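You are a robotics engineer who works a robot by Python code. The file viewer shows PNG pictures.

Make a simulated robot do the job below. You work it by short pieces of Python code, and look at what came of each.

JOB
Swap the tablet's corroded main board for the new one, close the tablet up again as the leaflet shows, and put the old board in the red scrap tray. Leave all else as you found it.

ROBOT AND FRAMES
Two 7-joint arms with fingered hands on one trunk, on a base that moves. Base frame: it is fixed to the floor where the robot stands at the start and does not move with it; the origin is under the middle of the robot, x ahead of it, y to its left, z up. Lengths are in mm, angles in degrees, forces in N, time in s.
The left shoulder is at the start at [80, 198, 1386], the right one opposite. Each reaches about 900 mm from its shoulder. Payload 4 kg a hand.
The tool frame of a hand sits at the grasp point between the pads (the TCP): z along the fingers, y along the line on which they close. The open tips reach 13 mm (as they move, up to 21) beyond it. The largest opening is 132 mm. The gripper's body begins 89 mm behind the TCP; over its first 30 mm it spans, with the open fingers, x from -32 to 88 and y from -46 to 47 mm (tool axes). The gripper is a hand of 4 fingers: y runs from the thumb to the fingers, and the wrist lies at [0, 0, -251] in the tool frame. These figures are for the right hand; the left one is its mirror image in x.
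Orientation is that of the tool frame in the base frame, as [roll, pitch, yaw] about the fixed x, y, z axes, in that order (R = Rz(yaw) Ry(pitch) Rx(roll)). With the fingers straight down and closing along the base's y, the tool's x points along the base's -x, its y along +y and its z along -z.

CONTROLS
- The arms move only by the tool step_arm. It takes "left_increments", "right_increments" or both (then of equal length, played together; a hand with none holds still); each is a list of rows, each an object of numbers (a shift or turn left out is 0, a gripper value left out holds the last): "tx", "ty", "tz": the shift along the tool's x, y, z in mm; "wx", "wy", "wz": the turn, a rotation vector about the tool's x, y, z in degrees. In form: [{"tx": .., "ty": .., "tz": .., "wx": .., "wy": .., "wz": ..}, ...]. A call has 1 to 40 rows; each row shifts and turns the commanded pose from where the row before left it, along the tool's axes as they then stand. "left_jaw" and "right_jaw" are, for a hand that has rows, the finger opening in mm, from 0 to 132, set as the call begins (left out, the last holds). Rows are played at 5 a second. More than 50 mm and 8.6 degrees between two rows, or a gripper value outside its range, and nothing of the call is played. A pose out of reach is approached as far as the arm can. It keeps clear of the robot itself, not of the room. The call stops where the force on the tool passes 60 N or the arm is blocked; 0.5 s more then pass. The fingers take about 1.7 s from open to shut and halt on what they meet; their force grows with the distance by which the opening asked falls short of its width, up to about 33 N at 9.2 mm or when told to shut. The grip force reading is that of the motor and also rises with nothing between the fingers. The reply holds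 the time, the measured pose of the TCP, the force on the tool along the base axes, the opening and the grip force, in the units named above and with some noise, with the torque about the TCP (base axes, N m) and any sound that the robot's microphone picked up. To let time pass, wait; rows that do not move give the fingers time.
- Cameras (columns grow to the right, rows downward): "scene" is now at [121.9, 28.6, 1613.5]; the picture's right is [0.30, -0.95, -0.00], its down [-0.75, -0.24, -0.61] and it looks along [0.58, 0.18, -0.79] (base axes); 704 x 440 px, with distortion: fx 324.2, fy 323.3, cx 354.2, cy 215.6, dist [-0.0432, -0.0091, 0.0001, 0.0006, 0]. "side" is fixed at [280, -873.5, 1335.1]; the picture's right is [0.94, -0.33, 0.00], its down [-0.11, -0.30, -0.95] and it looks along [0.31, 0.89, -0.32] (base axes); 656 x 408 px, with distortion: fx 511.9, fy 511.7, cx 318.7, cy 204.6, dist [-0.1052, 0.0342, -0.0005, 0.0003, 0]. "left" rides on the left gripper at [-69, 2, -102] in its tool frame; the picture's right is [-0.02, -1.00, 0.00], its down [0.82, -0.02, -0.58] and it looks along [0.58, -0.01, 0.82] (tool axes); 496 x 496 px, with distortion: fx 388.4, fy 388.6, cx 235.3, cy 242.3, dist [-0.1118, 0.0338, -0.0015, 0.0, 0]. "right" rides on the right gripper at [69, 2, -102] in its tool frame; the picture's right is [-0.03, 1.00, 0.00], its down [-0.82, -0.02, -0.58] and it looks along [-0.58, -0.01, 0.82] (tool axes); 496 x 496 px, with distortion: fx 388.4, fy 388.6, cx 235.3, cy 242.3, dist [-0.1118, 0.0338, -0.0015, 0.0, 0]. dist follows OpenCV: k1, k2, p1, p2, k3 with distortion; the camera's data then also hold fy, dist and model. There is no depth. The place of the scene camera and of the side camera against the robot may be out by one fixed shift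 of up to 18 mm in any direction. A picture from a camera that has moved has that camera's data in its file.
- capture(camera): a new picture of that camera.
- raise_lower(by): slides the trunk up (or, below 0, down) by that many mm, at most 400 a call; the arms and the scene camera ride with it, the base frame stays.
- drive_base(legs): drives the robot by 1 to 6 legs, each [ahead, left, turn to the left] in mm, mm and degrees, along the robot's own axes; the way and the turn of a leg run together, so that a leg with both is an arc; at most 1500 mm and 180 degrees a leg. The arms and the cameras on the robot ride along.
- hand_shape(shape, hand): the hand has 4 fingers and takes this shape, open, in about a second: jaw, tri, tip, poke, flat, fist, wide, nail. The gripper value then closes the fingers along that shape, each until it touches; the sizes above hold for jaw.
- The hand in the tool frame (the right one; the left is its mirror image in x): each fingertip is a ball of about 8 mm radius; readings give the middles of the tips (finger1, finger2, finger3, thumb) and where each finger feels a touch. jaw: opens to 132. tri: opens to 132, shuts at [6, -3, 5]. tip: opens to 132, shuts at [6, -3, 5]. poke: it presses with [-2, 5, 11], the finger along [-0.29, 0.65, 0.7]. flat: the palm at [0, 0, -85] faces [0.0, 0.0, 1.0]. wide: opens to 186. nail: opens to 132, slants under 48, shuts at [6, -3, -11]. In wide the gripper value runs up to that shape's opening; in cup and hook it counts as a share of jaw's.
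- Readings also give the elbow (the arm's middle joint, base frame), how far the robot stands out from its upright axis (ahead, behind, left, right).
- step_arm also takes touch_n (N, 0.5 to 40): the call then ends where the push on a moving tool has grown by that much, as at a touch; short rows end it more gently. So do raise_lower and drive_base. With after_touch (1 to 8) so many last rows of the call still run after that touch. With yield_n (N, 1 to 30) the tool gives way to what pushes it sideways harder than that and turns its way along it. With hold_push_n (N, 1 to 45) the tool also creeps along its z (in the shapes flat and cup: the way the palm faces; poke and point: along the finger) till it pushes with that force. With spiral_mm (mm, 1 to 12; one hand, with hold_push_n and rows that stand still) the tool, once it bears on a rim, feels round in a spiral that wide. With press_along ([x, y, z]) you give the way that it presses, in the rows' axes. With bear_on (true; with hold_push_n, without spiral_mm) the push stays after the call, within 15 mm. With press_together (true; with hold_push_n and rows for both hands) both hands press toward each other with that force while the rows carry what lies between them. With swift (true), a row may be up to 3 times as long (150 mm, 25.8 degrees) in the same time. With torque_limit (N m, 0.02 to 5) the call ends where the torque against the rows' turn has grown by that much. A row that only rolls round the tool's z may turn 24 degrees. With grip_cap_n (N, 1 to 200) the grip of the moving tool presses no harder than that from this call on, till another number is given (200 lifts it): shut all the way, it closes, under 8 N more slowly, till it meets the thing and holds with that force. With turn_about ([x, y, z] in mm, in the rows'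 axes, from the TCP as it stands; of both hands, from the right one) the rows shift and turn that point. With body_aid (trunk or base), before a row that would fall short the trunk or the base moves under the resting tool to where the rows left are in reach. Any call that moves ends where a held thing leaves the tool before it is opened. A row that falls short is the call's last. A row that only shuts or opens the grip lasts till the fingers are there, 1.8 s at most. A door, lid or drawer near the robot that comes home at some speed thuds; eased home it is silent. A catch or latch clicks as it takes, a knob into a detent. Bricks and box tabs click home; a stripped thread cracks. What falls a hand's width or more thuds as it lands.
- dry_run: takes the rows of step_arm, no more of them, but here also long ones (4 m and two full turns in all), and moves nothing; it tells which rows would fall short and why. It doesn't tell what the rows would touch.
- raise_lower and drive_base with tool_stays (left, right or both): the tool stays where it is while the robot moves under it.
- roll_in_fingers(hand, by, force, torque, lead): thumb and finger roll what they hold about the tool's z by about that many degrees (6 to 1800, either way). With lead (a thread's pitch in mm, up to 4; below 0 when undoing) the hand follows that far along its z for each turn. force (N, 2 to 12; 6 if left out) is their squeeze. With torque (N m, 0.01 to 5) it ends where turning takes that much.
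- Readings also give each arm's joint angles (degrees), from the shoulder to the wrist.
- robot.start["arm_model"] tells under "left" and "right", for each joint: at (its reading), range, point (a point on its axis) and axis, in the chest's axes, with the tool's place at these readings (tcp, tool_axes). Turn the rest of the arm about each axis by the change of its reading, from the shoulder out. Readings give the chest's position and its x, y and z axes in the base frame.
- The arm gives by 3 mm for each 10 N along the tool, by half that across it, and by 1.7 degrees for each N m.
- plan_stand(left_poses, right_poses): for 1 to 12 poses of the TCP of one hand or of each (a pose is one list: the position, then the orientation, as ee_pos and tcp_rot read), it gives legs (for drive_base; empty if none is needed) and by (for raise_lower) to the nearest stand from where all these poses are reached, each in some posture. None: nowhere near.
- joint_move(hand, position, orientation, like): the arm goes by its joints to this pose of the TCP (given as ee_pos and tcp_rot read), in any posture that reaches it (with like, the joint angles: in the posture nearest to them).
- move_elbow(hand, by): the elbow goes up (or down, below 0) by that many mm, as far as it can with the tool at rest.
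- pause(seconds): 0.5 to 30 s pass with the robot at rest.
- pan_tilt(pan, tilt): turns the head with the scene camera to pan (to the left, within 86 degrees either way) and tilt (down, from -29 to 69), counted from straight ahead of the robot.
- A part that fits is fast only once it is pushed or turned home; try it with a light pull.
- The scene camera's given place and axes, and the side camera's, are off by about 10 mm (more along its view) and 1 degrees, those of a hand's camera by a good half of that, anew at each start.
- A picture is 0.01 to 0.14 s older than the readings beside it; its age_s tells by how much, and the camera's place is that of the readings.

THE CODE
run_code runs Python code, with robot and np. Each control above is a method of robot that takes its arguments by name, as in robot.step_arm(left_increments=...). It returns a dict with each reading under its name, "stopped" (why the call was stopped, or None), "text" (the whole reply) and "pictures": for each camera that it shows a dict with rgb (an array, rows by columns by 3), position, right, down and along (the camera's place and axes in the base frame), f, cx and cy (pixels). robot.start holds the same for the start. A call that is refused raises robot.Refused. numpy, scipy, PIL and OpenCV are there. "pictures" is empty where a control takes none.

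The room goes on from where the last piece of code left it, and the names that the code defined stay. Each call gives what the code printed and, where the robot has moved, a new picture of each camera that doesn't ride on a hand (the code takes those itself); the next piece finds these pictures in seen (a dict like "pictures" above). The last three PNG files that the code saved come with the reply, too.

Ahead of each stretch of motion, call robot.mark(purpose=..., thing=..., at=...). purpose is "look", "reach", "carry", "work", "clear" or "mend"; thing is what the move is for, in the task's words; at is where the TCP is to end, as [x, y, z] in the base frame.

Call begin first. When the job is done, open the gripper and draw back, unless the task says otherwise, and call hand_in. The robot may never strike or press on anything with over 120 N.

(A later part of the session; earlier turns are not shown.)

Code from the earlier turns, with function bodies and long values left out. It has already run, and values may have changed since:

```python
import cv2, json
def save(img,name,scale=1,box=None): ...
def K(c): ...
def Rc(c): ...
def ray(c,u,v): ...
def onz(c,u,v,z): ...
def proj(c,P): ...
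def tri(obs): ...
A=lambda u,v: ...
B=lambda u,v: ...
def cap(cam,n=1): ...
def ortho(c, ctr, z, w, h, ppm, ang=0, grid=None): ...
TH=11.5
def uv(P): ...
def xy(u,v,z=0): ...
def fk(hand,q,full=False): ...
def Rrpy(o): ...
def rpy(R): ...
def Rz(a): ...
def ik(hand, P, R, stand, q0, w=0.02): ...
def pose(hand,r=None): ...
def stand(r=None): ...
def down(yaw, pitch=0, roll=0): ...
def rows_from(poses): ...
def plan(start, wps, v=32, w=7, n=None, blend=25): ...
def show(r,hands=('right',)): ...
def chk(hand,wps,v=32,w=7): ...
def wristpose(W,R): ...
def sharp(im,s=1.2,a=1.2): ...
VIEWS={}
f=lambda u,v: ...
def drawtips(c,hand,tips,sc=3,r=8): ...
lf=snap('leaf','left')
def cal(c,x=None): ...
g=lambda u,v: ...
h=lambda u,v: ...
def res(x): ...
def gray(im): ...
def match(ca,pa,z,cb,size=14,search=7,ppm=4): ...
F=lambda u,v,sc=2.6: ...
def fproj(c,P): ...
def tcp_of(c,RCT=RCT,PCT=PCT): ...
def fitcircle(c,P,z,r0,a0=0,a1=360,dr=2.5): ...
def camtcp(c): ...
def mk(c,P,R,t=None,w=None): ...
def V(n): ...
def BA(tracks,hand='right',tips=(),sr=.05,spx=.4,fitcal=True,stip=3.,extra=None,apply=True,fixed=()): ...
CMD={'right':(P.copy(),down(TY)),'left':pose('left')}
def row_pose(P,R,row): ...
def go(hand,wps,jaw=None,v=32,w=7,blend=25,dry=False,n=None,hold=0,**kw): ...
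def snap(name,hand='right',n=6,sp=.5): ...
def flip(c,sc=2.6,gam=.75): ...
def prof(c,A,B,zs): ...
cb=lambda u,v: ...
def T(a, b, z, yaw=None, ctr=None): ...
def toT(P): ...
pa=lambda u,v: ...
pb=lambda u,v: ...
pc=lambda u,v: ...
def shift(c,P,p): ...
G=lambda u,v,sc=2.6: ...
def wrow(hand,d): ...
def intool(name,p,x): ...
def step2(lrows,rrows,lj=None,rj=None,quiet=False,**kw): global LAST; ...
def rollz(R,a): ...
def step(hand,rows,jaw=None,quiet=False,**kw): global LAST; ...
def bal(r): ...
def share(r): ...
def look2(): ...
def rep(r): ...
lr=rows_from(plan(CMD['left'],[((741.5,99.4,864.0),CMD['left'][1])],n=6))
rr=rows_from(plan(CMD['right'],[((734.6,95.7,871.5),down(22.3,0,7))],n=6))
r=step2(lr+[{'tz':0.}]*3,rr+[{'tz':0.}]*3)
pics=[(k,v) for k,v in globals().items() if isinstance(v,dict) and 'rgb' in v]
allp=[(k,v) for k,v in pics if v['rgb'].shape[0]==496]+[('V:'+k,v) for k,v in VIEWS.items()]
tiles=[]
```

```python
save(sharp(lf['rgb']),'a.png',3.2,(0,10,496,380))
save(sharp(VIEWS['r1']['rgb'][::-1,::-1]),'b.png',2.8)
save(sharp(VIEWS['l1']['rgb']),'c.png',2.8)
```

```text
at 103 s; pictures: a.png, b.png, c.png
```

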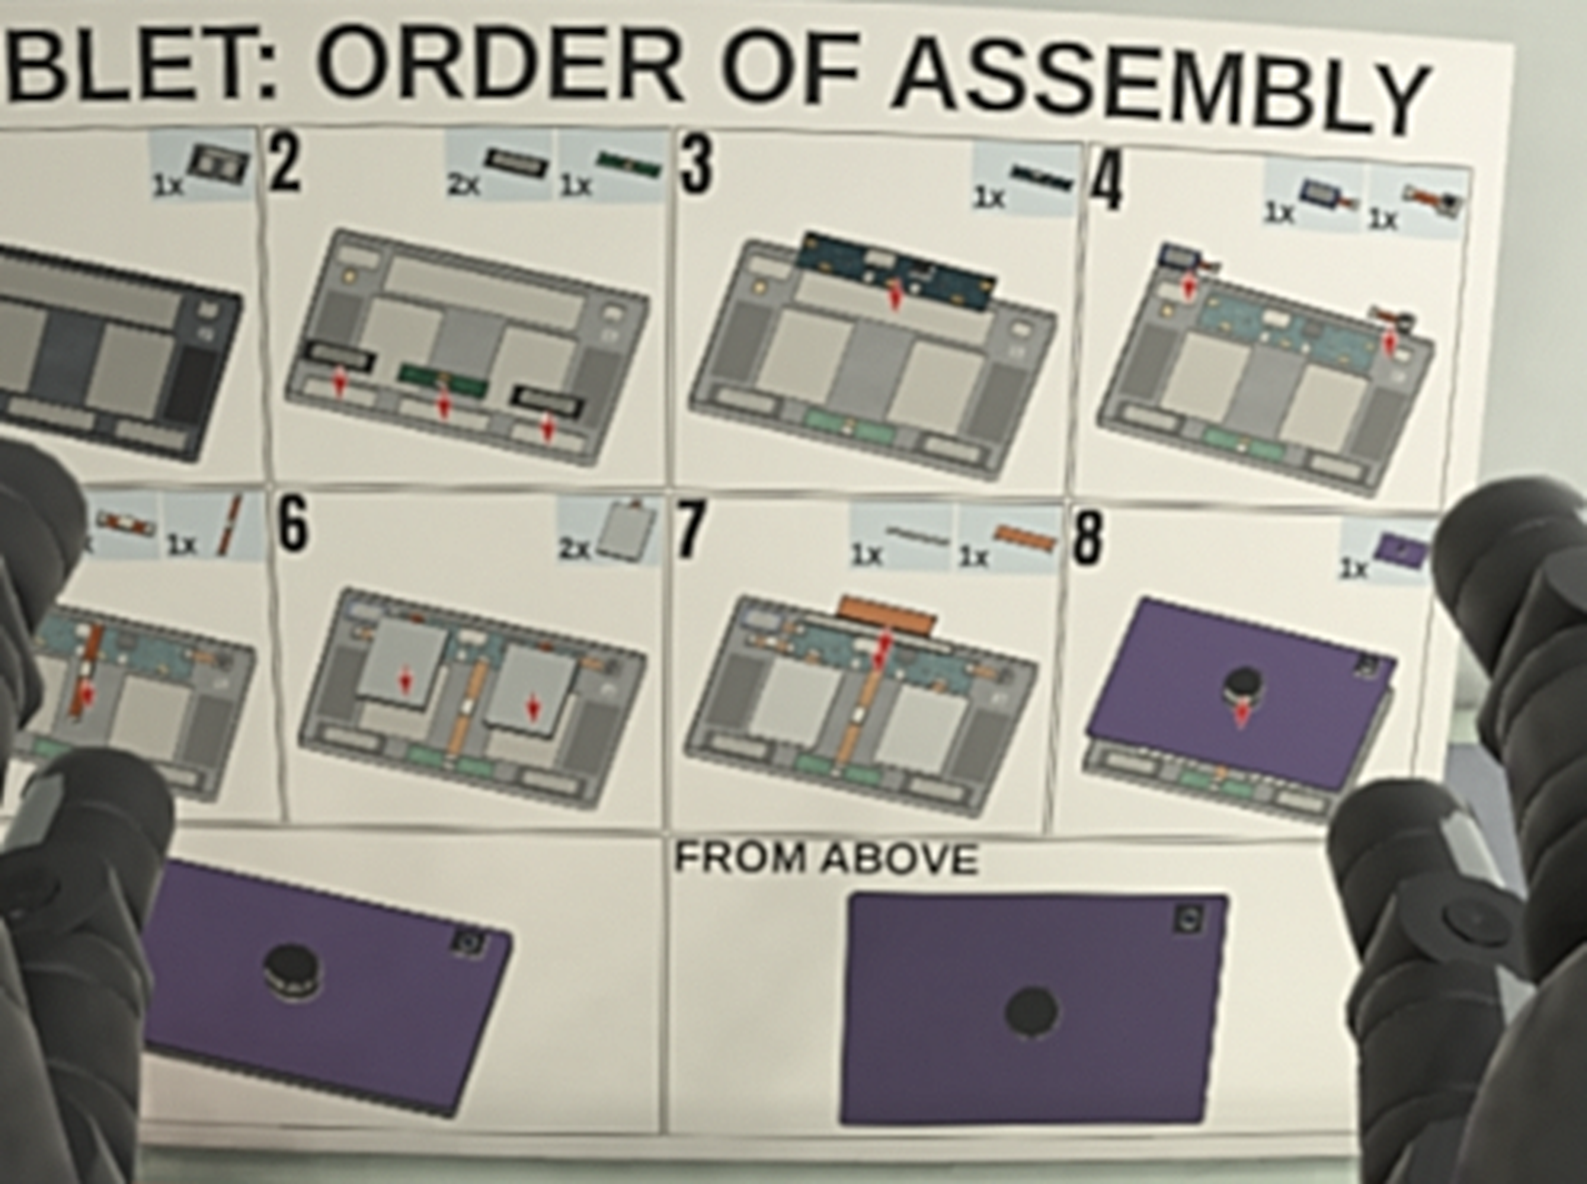

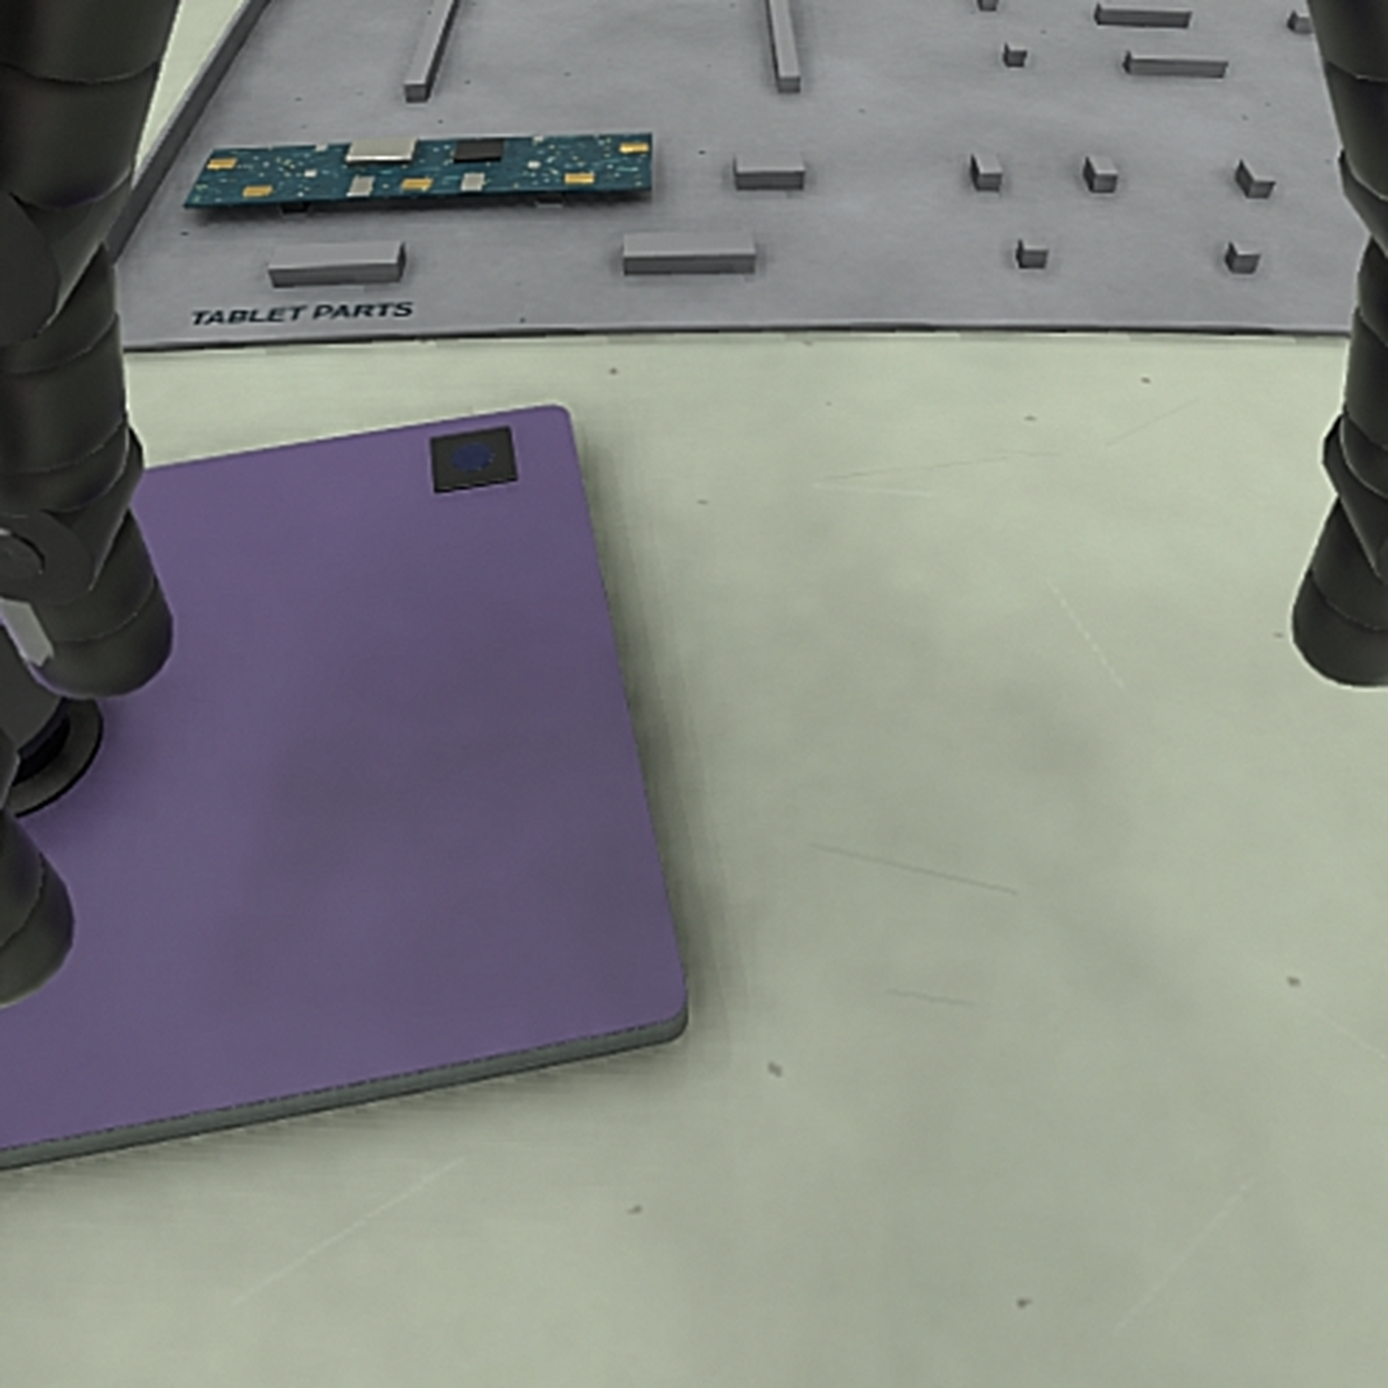

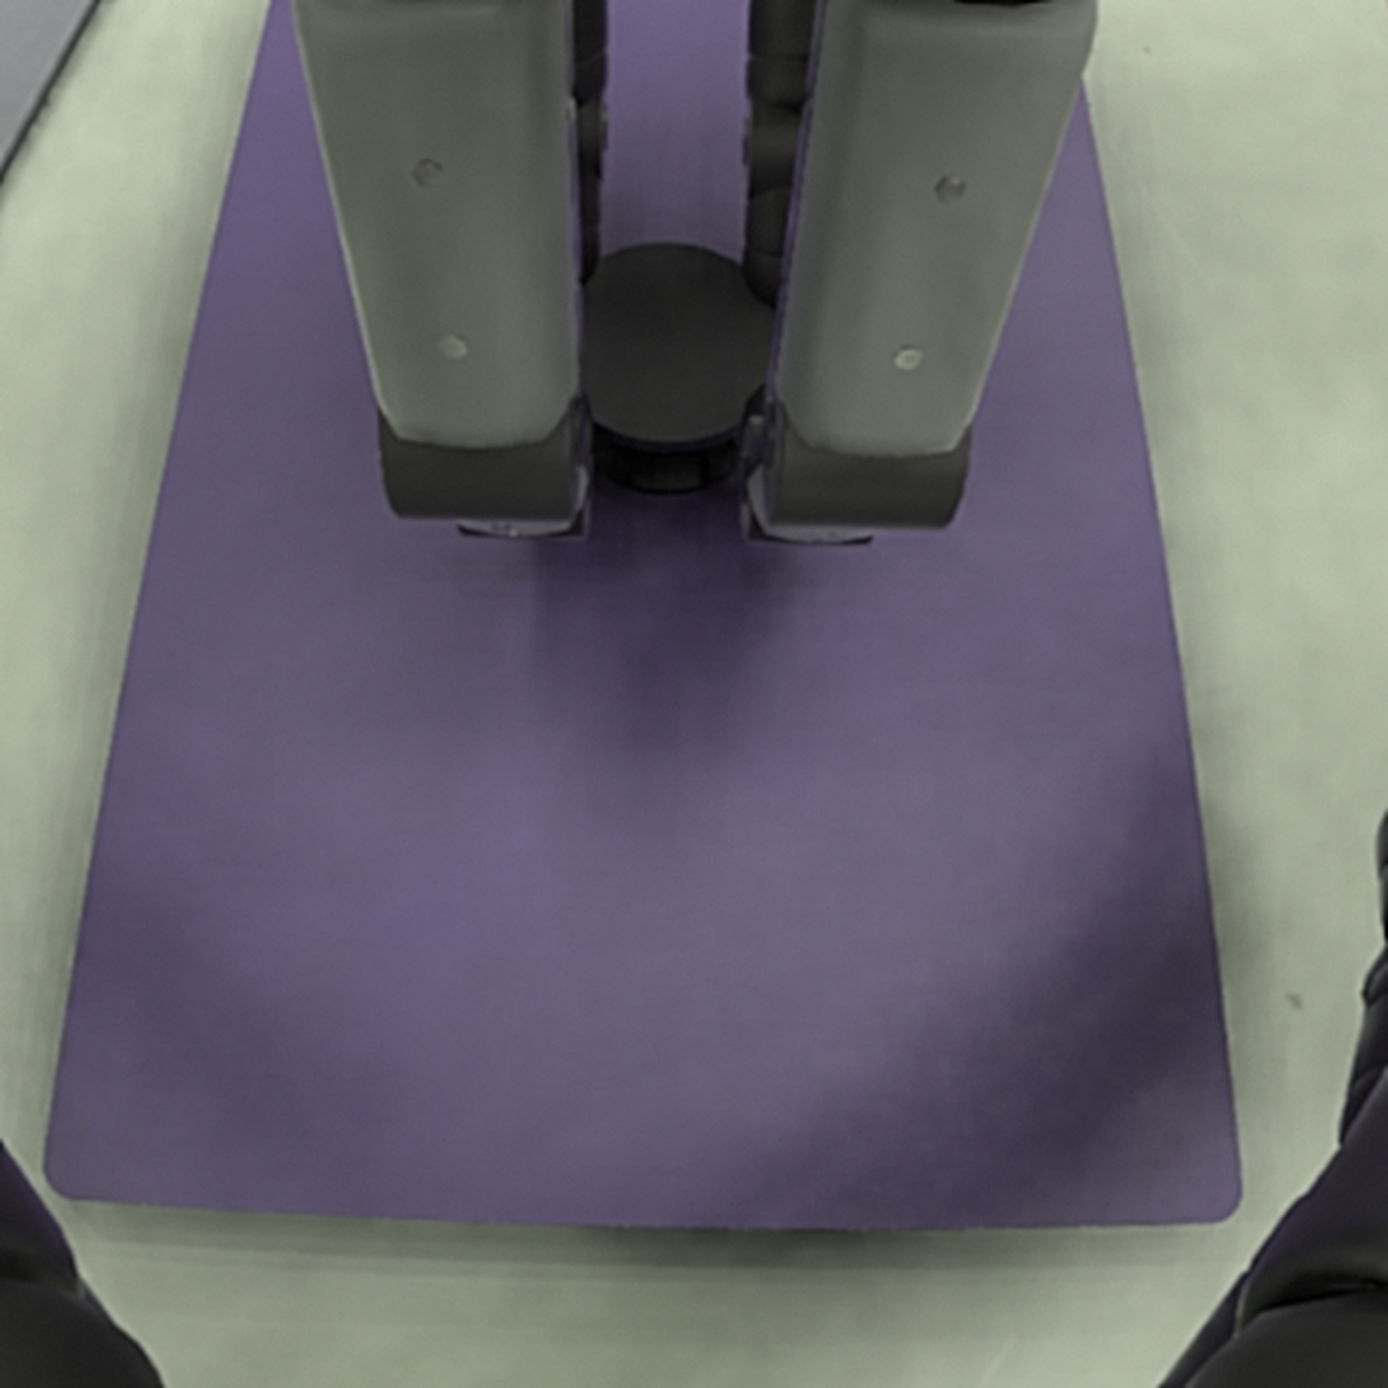

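```python
c=V('r12')
im=ortho(c,xy(850,-50),845,260,160,5,ang=TH,grid=20);save(im,'a.png')
sc5=cap('scene',10)
im=ortho(sc5,xy(760,-50),852.5,460,380,3,ang=TH,grid=50);save(im,'b.png')
for j in robot.start['arm_model']['left']['joints'] if isinstance(robot.start['arm_model']['left'],dict) and 'joints' in robot.start['arm_model']['left'] else [robot.start['arm_model']['left']]: print(j)
def dry2(lw,rw,n=12):
    lr=rows_from(plan(CMD['left'],lw,n=n));rr=rows_from(plan(CMD['right'],rw,n=n))
    return robot.dry_run(left_increments=lr,right_increments=rr)['text']
for vc in (-50,-100):
  for lean in (30,40):
    R=down(TH+180,-lean)
    ball=xy(707,vc,850);P=ball-R@np.array([-18,0,8])
    Rm=down(150,-45);Pm=xy(680,vc+60,900)
    t=dry2([(CMD['left'][0]+np.array([-20,50,40]),CMD['left'][1]),(Pm,Rm),(P,R)],[(xy(796,vc,870),down(TH+4))],n=20)
    print(vc,lean,uv(P-251*R[:,2]),t[:600],'\n')
```

```text
{'at': [4.03, -66.46, 89.77, 87.96, 57.42, -144.65, 143.39], 'range': [[-107.0, 107.0], [-66.0, 124.0], [-26.0, 95.0], [2.0, 147.0], [-164.0, 164.0], [-164.0, 164.0], [-172.0, 172.0]], 'point': [[79.0, 197.4, 100.3], [79.1, 197.4, 0.2], [-74.5, 186.6, -67.0], [24.9, 193.6, -206.9], [128.7, 200.9, -205.0], [321.5, 214.5, -129.6], [321.7, 214.6, -199.6]], 'axis': [[-0.0007, -0.0001, 1.0], [0.0703, -0.9975, -0.0001], [0.0703, -0.9975, -0.0001], [0.0703, -0.9975, -0.0001], [-0.9294, -0.0654, -0.3633], [-0.6965, -0.5166, 0.4981], [-0.0019, -0.0016, 1.0]], 'slides': [False, False, False, False, False, False, False], 'tcp': [322.0, 214.9, -381.0], 'tool_axes': [[-1.0, 0.0008, -0.0018], [0.0008, 1.0, 0.0016], [0.0019, 0.0016, -1.0]]}
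-50 30 [ 593.09  -50.   1083.3 ] every row is in reach
left fingertips at the last pose, as now bent (base frame): [[713.0, -4.0, 864.0], [744.0, 51.0, 865.0], [727.0, 142.0, 864.0], [683.0, 171.0, 856.0]]
right fingertips at the last pose, as now bent (base frame): [[770.0, 116.0, 865.0], [805.0, 126.0, 867.0], [809.0, 111.0, 869.0], [773.0, 100.0, 868.0]] 

-50 40 [ 554.31  -50.   1059.98] left hand would fall short: row 10, 11, 12, 13 (row 10: the arm would meet the robot's body; short by 5.0 mm and 5.0 degrees; another posture of the arm reaches the last pose; with body_aid the robot looks for a place from which the rows are in reach)
left fingertips at the last pose, as now bent (base frame): [[711.0, -5.0, 862.0], [741.0, 50.0, 870.0], [724.0, 142.0, 869.0], [682.0, 171.0, 855.0]]
right fingertips at the last pose, as now bent (base frame): [[770.0, 116.0, 865.0], [805.0, 126.0, 867.0], [809.0, 111.0, 869.0], [773.0, 100.0, 868.0]] 

-100 30 [ 593.09 -100.   1083.3 ] every row is in reach
left fingertips at the last pose, as now bent (base frame): [[723.0, -53.0, 864.0], [754.0, 2.0, 865.0], [737.0, 93.0, 864.0], [693.0, 122.0, 856.0]]
right fingertips at the last pose, as now bent (base frame): [[779.0, 67.0, 866.0], [814.0, 77.0, 867.0], [818.0, 61.0, 869.0], [783.0, 51.0, 869.0]] 

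-100 40 [ 554.31 -100.   1059.98] every row is in reach
left fingertips at the last pose, as now bent (base frame): [[721.0, -54.0, 862.0], [751.0, 1.0, 870.0], [733.0, 93.0, 869.0], [692.0, 122.0, 855.0]]
right fingertips at the last pose, as now bent (base frame): [[779.0, 67.0, 866.0], [814.0, 77.0, 867.0], [818.0, 61.0, 869.0], [783.0, 51.0, 869.0]]
at 103 s; pictures: scene, side, a.png, b.png
```

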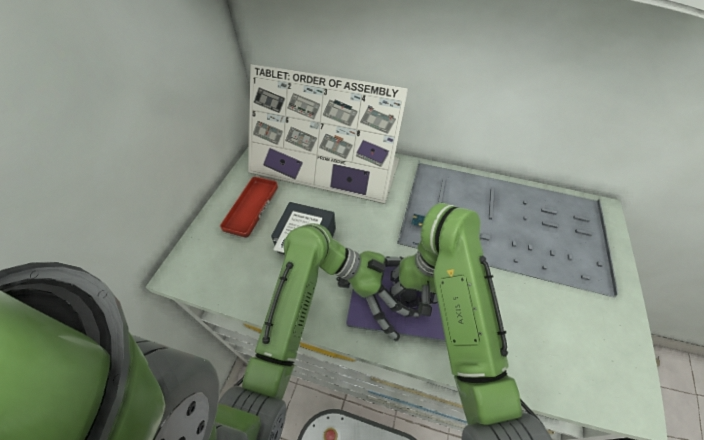

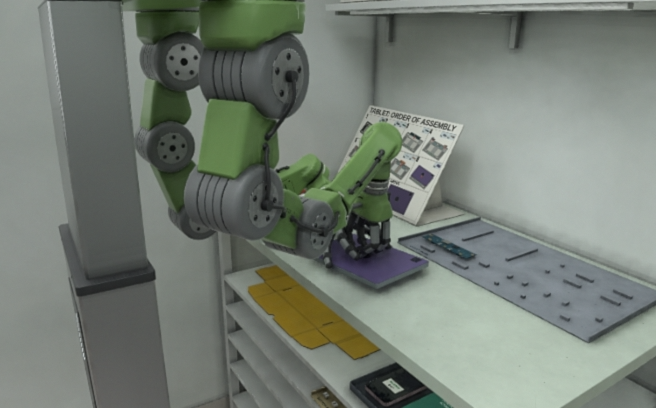

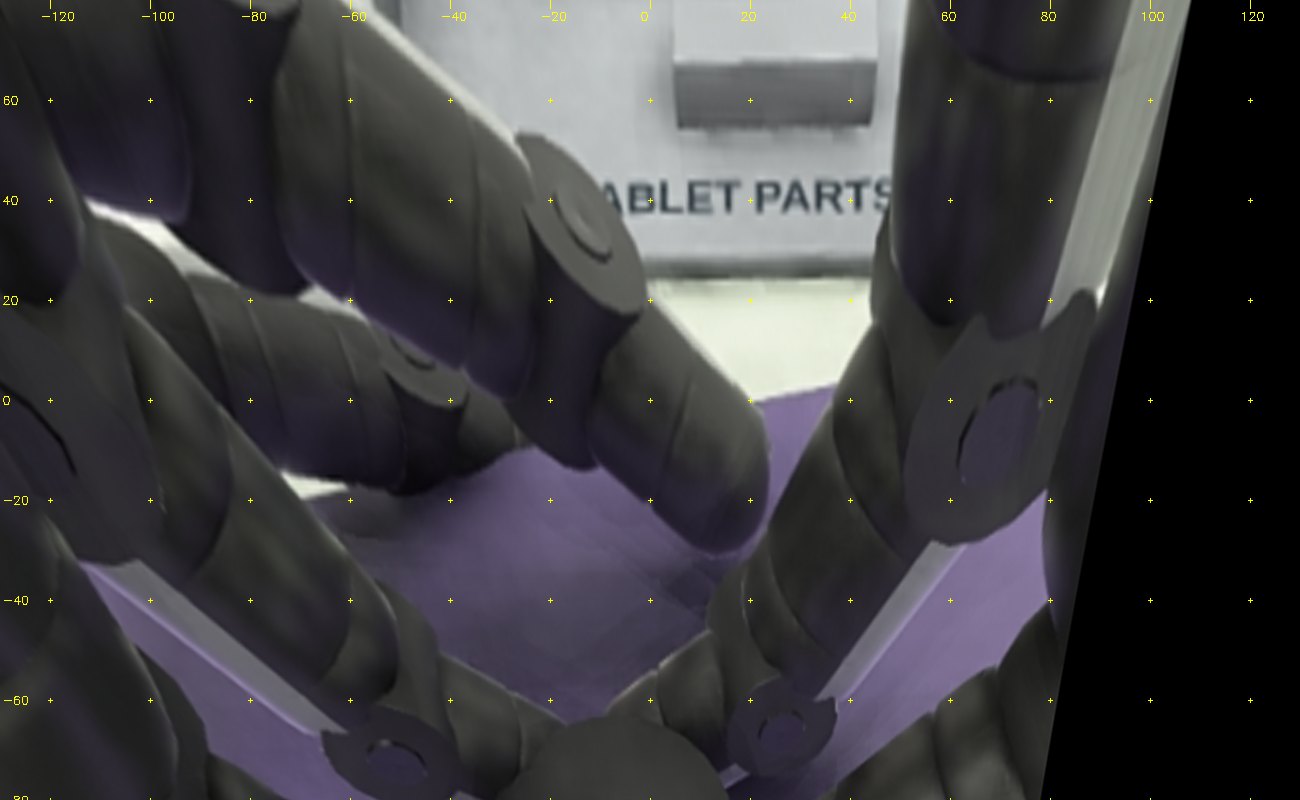

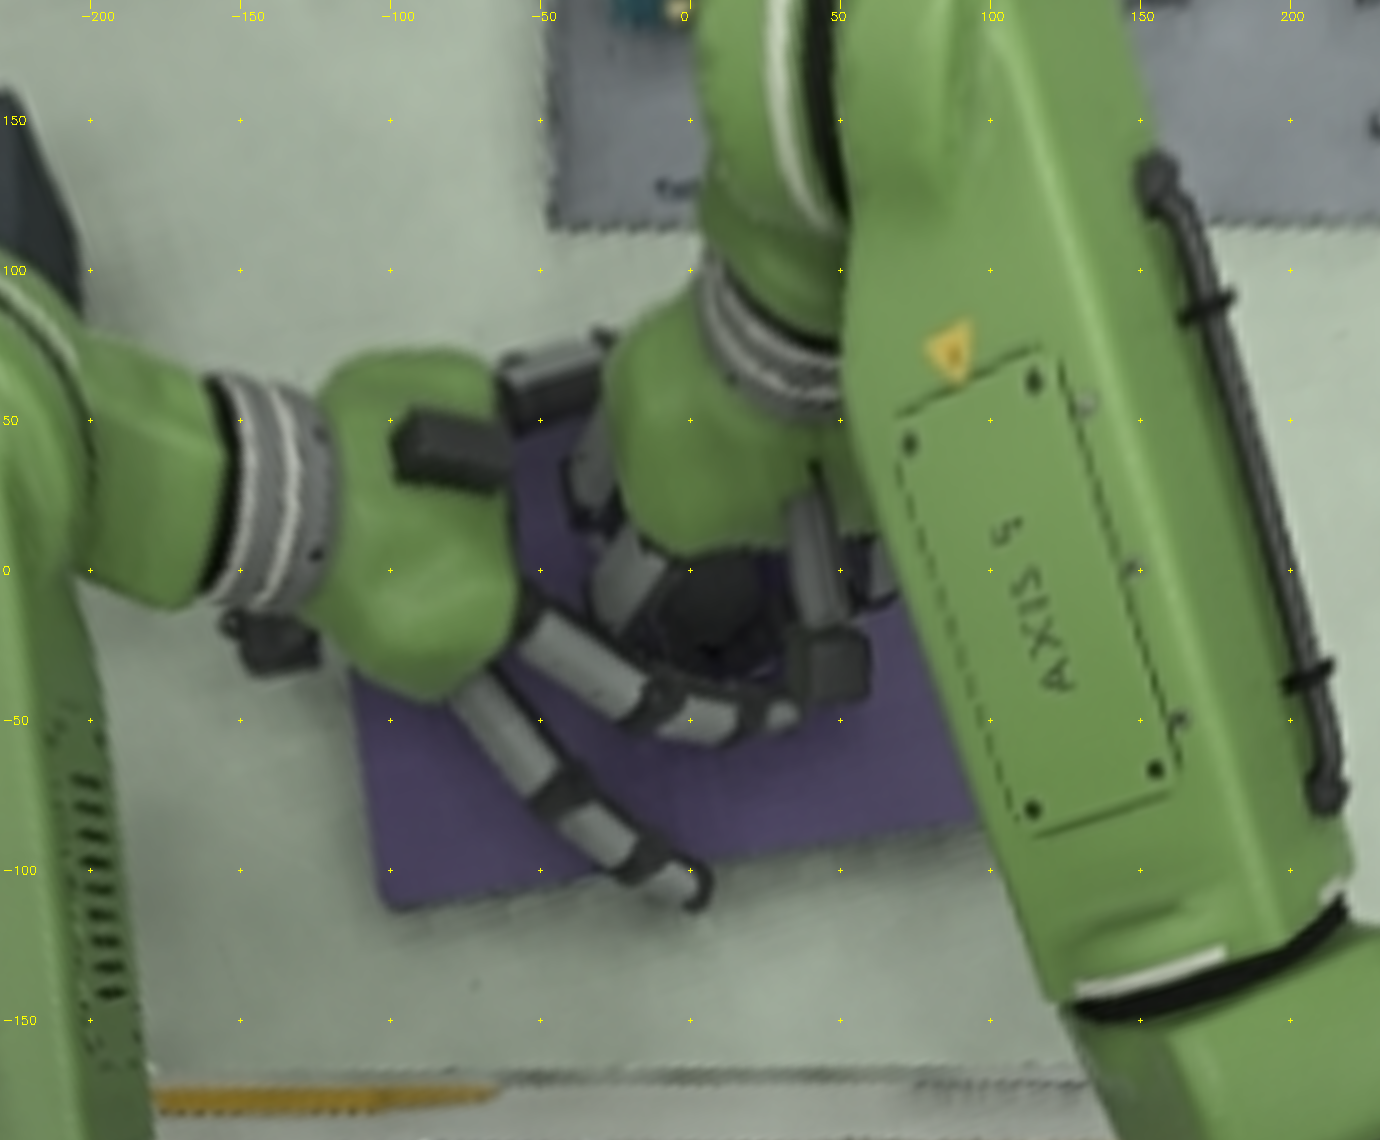

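```python
robot.mark(purpose='carry',thing='tablet',at=list(xy(794,-85,868)))
Pl,Rl=CMD['left']
lw=[(Pl+np.array([0,0,16])-25*Rl[:,2]+5*Rl[:,1],Rl),(Pl+np.array([0,0,10])-95*Rl[:,2]+5*Rl[:,1],down(115,-50))]
lr=rows_from(plan(CMD['left'],lw,n=8))
Pr,Rr=CMD['right']
r1=plan(CMD['right'],[((734.6,95.9,868.3),down(22.3))],n=4)
r2=plan(r1[-1],[(xy(787,-85,868.5),down(14.0))],n=7)
rr=rows_from(r1)+rows_from(r2)
print(robot.dry_run(left_increments=lr+[{'tz':0.}]*3,right_increments=rr)['text'][:200])
r=step2(lr,rr+[{'tz':0.}]*2,lj=186)
c=snap('r13');save(flip(c,2),'a.png')
save(ortho(c,xy(850,-85),845,260,160,5,ang=TH,grid=20),'b.png')
sd5=cap('side',10);save(sd5['rgb'],'c.png',9,(320,225,480,305))
```

```text
every row is in reach
left fingertips at the last pose, as now bent (base frame): [[616.0, 148.0, 917.0], [676.0, 134.0, 932.0], [760.0, 172.0, 932.0], [781.0, 217.0, 913.0]]
right fingertips at the l
t 106.7 stopped None
left [711.3, 170.9, 926.9] [-179.4, -50.0, -65.7] F [1.1, -0.6, 0.1] T [0.01, -0.02, -0.01] w 185.4 gf 0.1 q [14.7, -18.1, 30.7, 107.7, 109.2, -141.1, -102.2]
right [788.9, 75.5, 868.8] [179.9, 0.3, -165.8] F [-0.7, 1.1, -3.0] T [0.31, 0.31, 0.02] w 9.6 gf 18.0 q [-23.9, -8.5, 62.4, 57.1, 123.4, 143.5, 54.5]
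  > left_mean force: [-0.26, -0.01, -0.09]
  > right_mean force: [-0.69, 0.19, -2.41]
  > right_touch: [[16.6, 8.7, 3.9], [-16.2, 8.4, 1.5], [-17.2, -6.6, 1.3], [15.7, -6.0, 1.6]]
  > left joints allow a turn about the tool's z of: [70.0, -180.0]
  > right joints allow a turn about the tool's z of: [130.0, -240.0]
  cmd [710.53 172.49 926.43] [788.15  73.61 868.5 ]
at 107 s; pictures: scene, side, a.png, b.png, c.png
```

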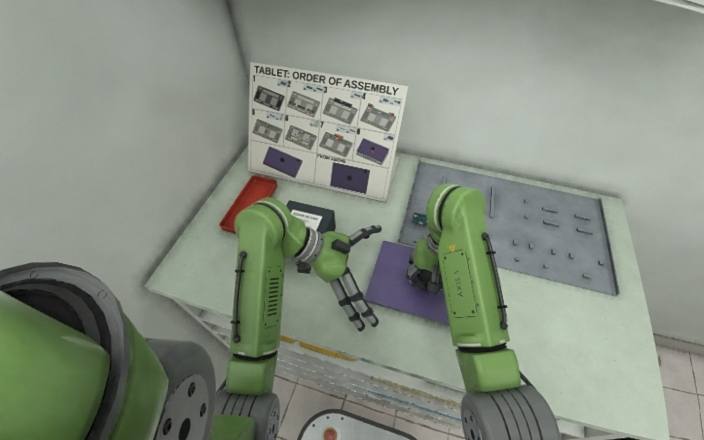

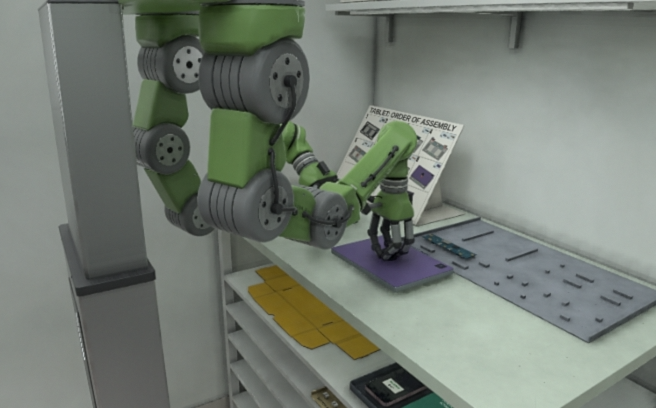

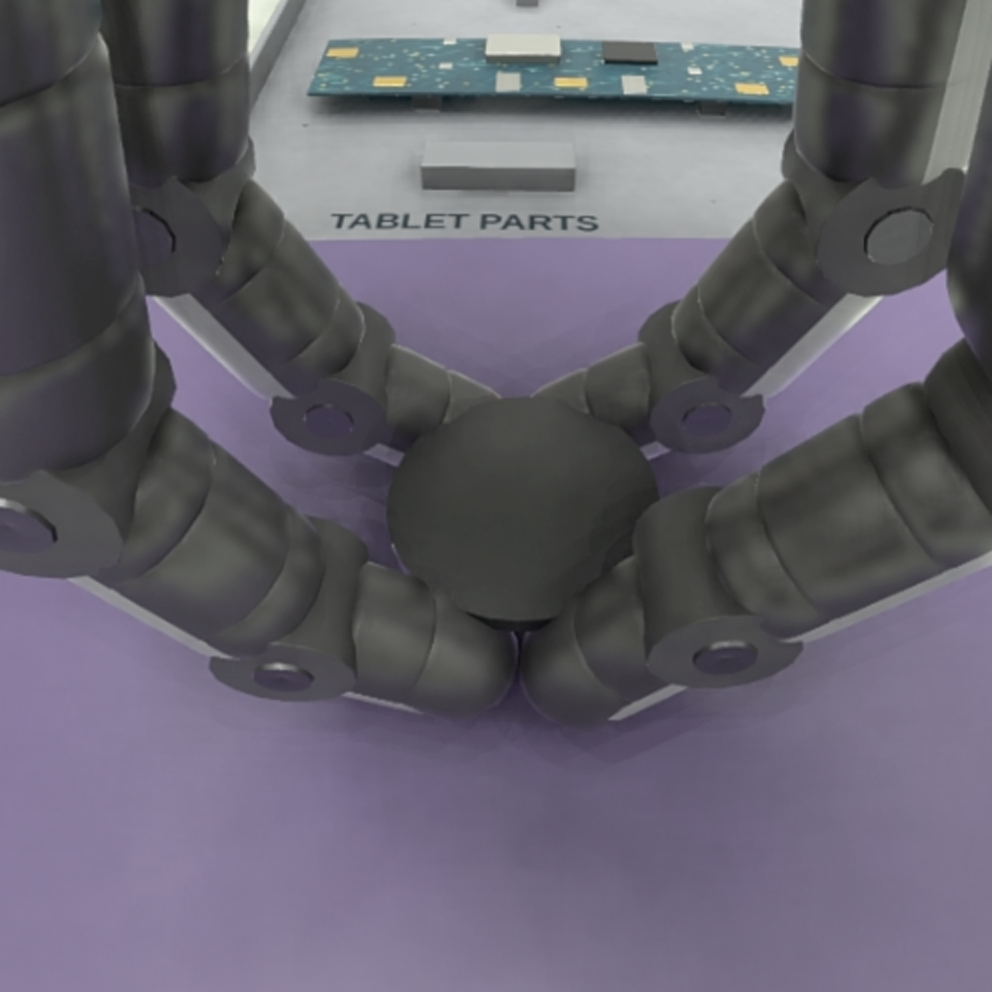

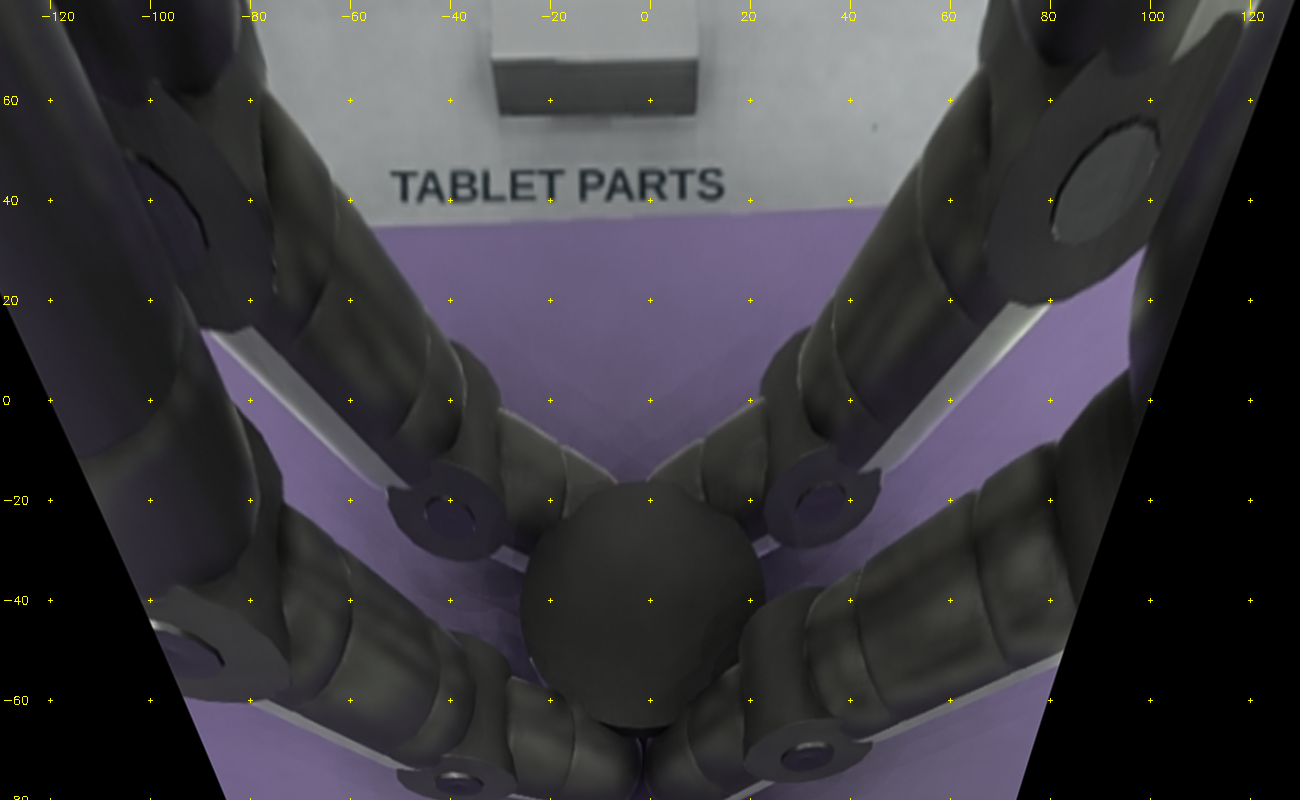

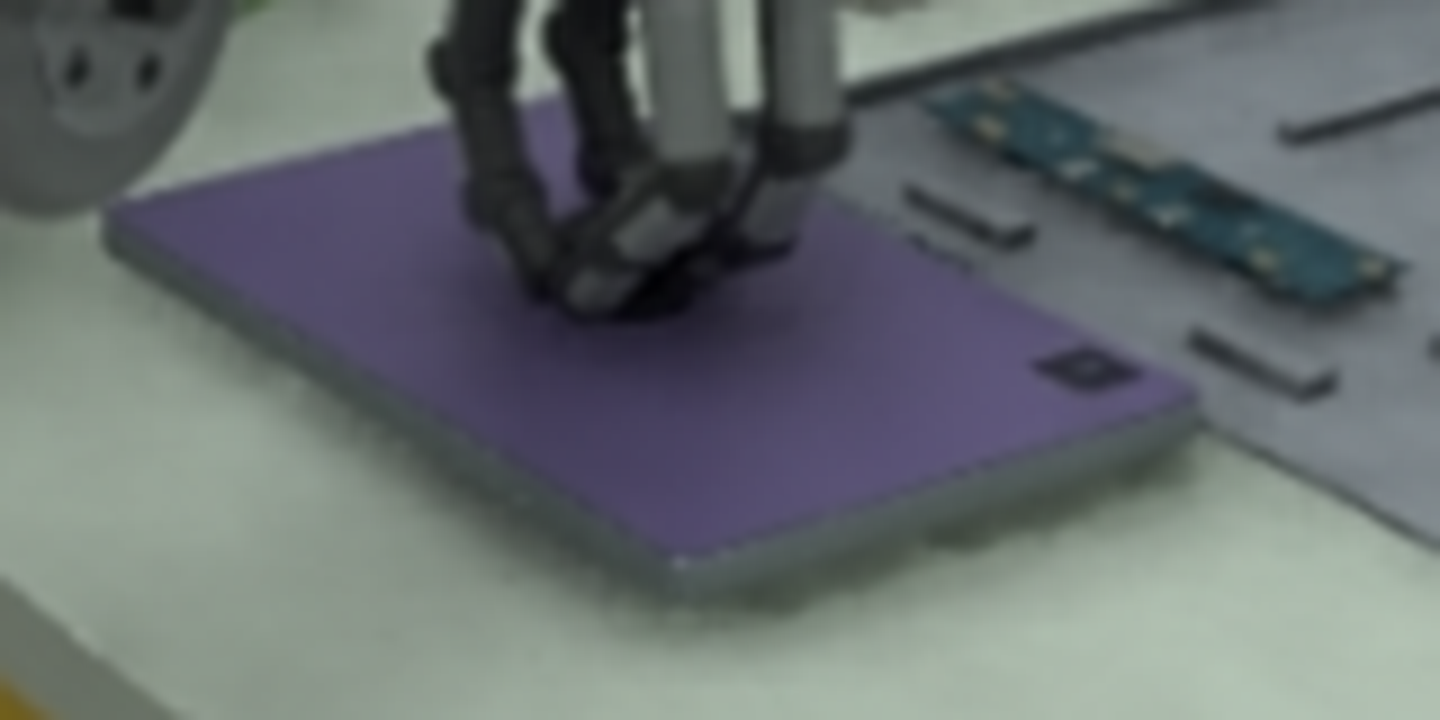

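```python
wps=[(xy(788.5,-85,866.8),down(12.5,-3,3)),(xy(792,-85,866.8),down(11.8,-3,3))]
r=go('right',wps,n=5,hold=2)
c=snap('r14')
save(ortho(c,xy(870,-85),852.8,160,100,8,ang=TH,grid=10),'b.png')
sd5=cap('side',10);save(sd5['rgb'],'c.png',9,(320,225,480,305))
print(uv(np.array(c['position'])))
```

```text
t 108.2 stopped None
right [794.2, 76.1, 866.7] [177.2, -2.6, -168.4] F [0.3, -0.4, -4.1] T [0.11, -0.03, 0.0] w 9.5 gf 17.9 q [-21.6, -5.6, 60.9, 54.9, 125.8, 145.2, 54.7]
  > left_mean force: [-0.08, 0.04, -0.14]
  > right_mean force: [-0.64, 0.15, -4.5]
  > right_touch: [[16.4, 10.6, 1.0], [-17.0, 8.5, 1.6], [-17.5, -5.0, 1.6], [15.9, -6.4, 1.2]]
  > right joints allow a turn about the tool's z of: [130.0, -240.0]
  cmd [793.05  74.61 866.8 ] reading-cmd [ 1.15  1.49 -0.1 ]
[736.61 -86.43 959.77]
at 108 s; pictures: scene, side, b.png, c.png
```

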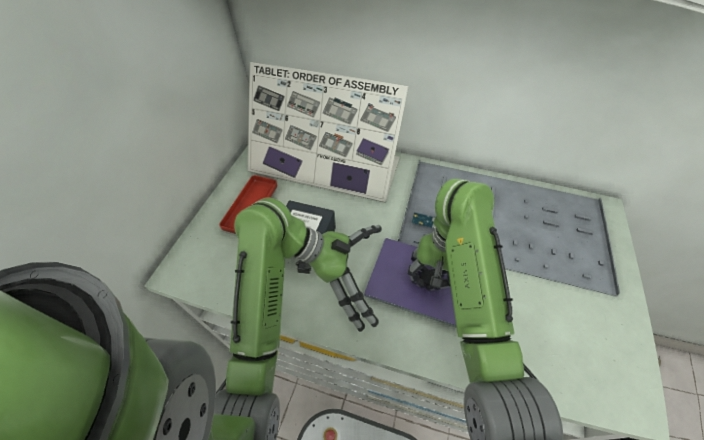

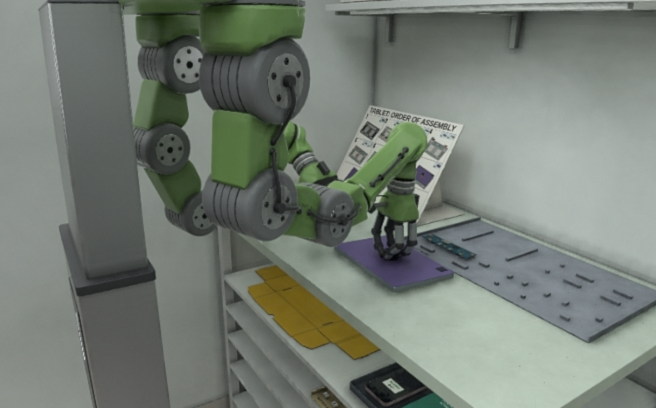

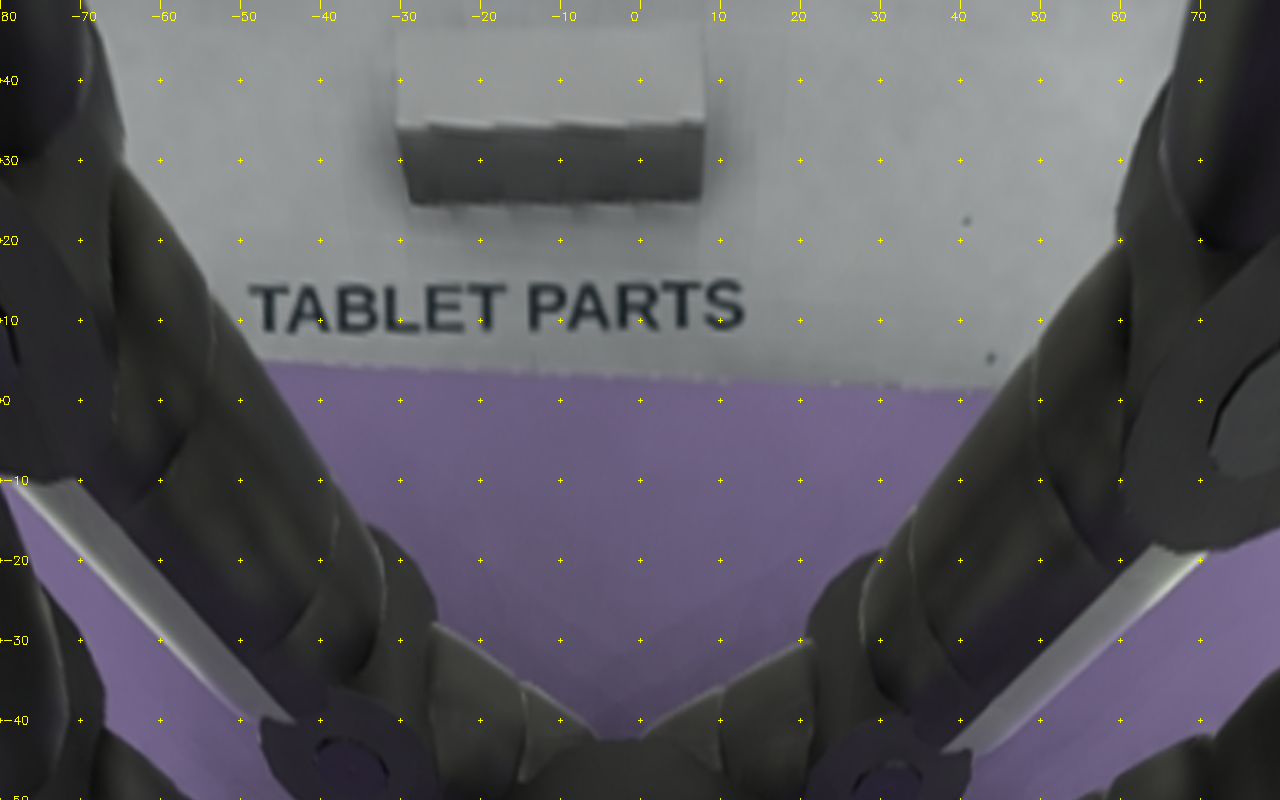

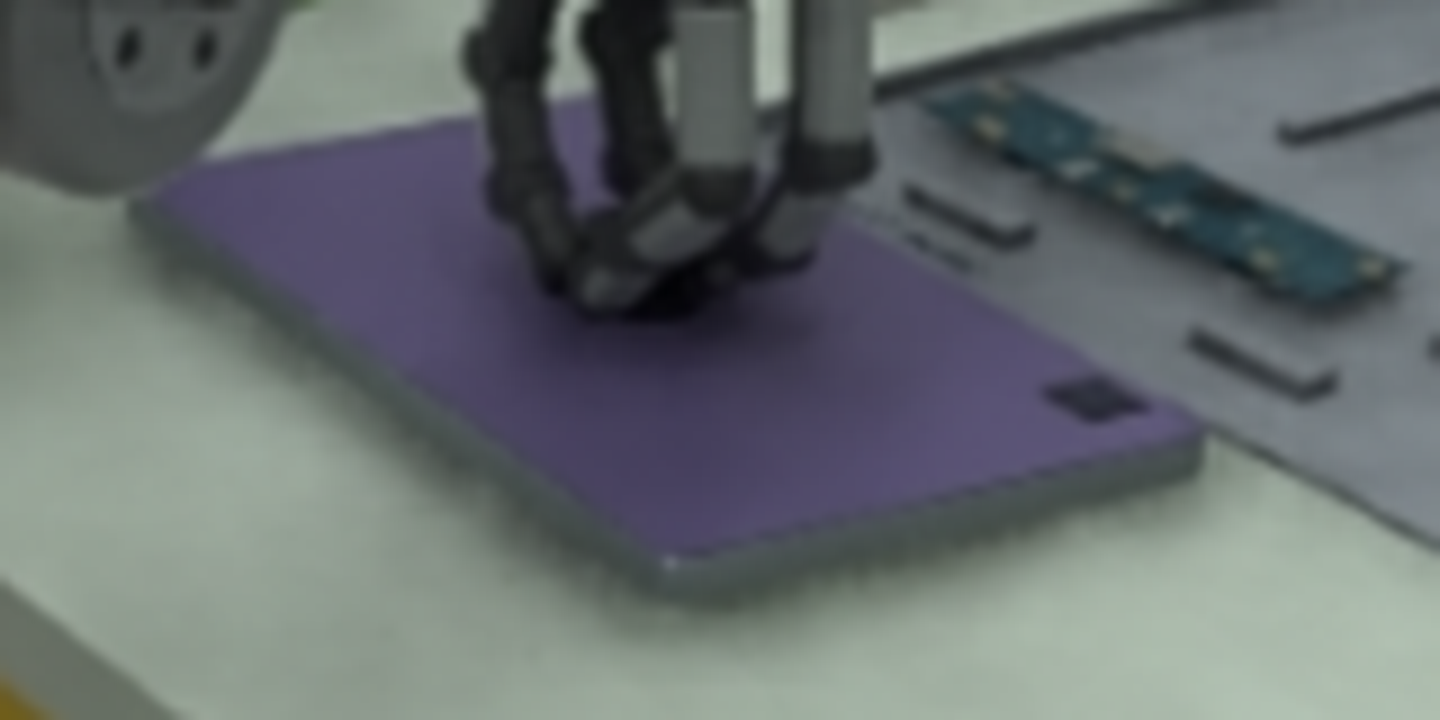

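```python
robot.mark(purpose='work',thing='tablet',at=list(xy(801,-85,865.3)))
sd_ref=cap('side',16);sc_ref=cap('scene',16)
wps=[(xy(793,-85,865.3),down(13,-3,2)),(xy(801,-85,865.3),down(13.5,-3,2))]
r=go('right',wps,n=6,hold=3)
c=snap('r15')
save(ortho(c,xy(870,-85),852.8,160,100,8,ang=TH,grid=10),'b.png')
sd5=cap('side',16);save(sd5['rgb'],'c.png',9,(320,225,480,305))
def shift(a,b,box):
    A=cv2.cvtColor(a['rgb'][box[1]:box[3],box[0]:box[2]],cv2.COLOR_RGB2GRAY).astype(np.float32);B=cv2.cvtColor(b['rgb'][box[1]:box[3],box[0]:box[2]],cv2.COLOR_RGB2GRAY).astype(np.float32)
    w=np.eye(2,3,dtype=np.float32);cv2.findTransformECC(A,B,w,cv2.MOTION_TRANSLATION,(3,100,1e-6),None,3);return w[:,2]
print('mat shift px',shift(sd_ref,sd5,(425,232,480,258)),shift(sd_ref,sd5,(500,260,640,330)))
```

```text
t 110.1 stopped None
right [801.4, 77.3, 865.1] [178.1, -2.6, -166.5] F [-4.6, -3.9, -1.0] T [0.14, -0.18, 0.19] w 9.2 gf 18.0 q [-21.6, -3.1, 59.4, 52.8, 125.8, 144.1, 53.4]
  > left_mean force: [-0.26, 0.08, -0.11]
  > right_mean force: [-3.53, -2.61, -1.46]
  > right_touch: [[15.0, 9.4, 2.2], [-18.4, 8.7, 2.9], [-17.8, -4.4, 2.3], [16.2, -6.6, 3.3]]
  > right joints allow a turn about the tool's z of: [130.0, -240.0]
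  cmd [801.87  76.4  865.3 ] reading-cmd [-0.47  0.9  -0.2 ]
mat shift px [ 0.01 -0.05] [-0.   -0.09]
at 110 s; pictures: scene, side, b.png, c.png
```

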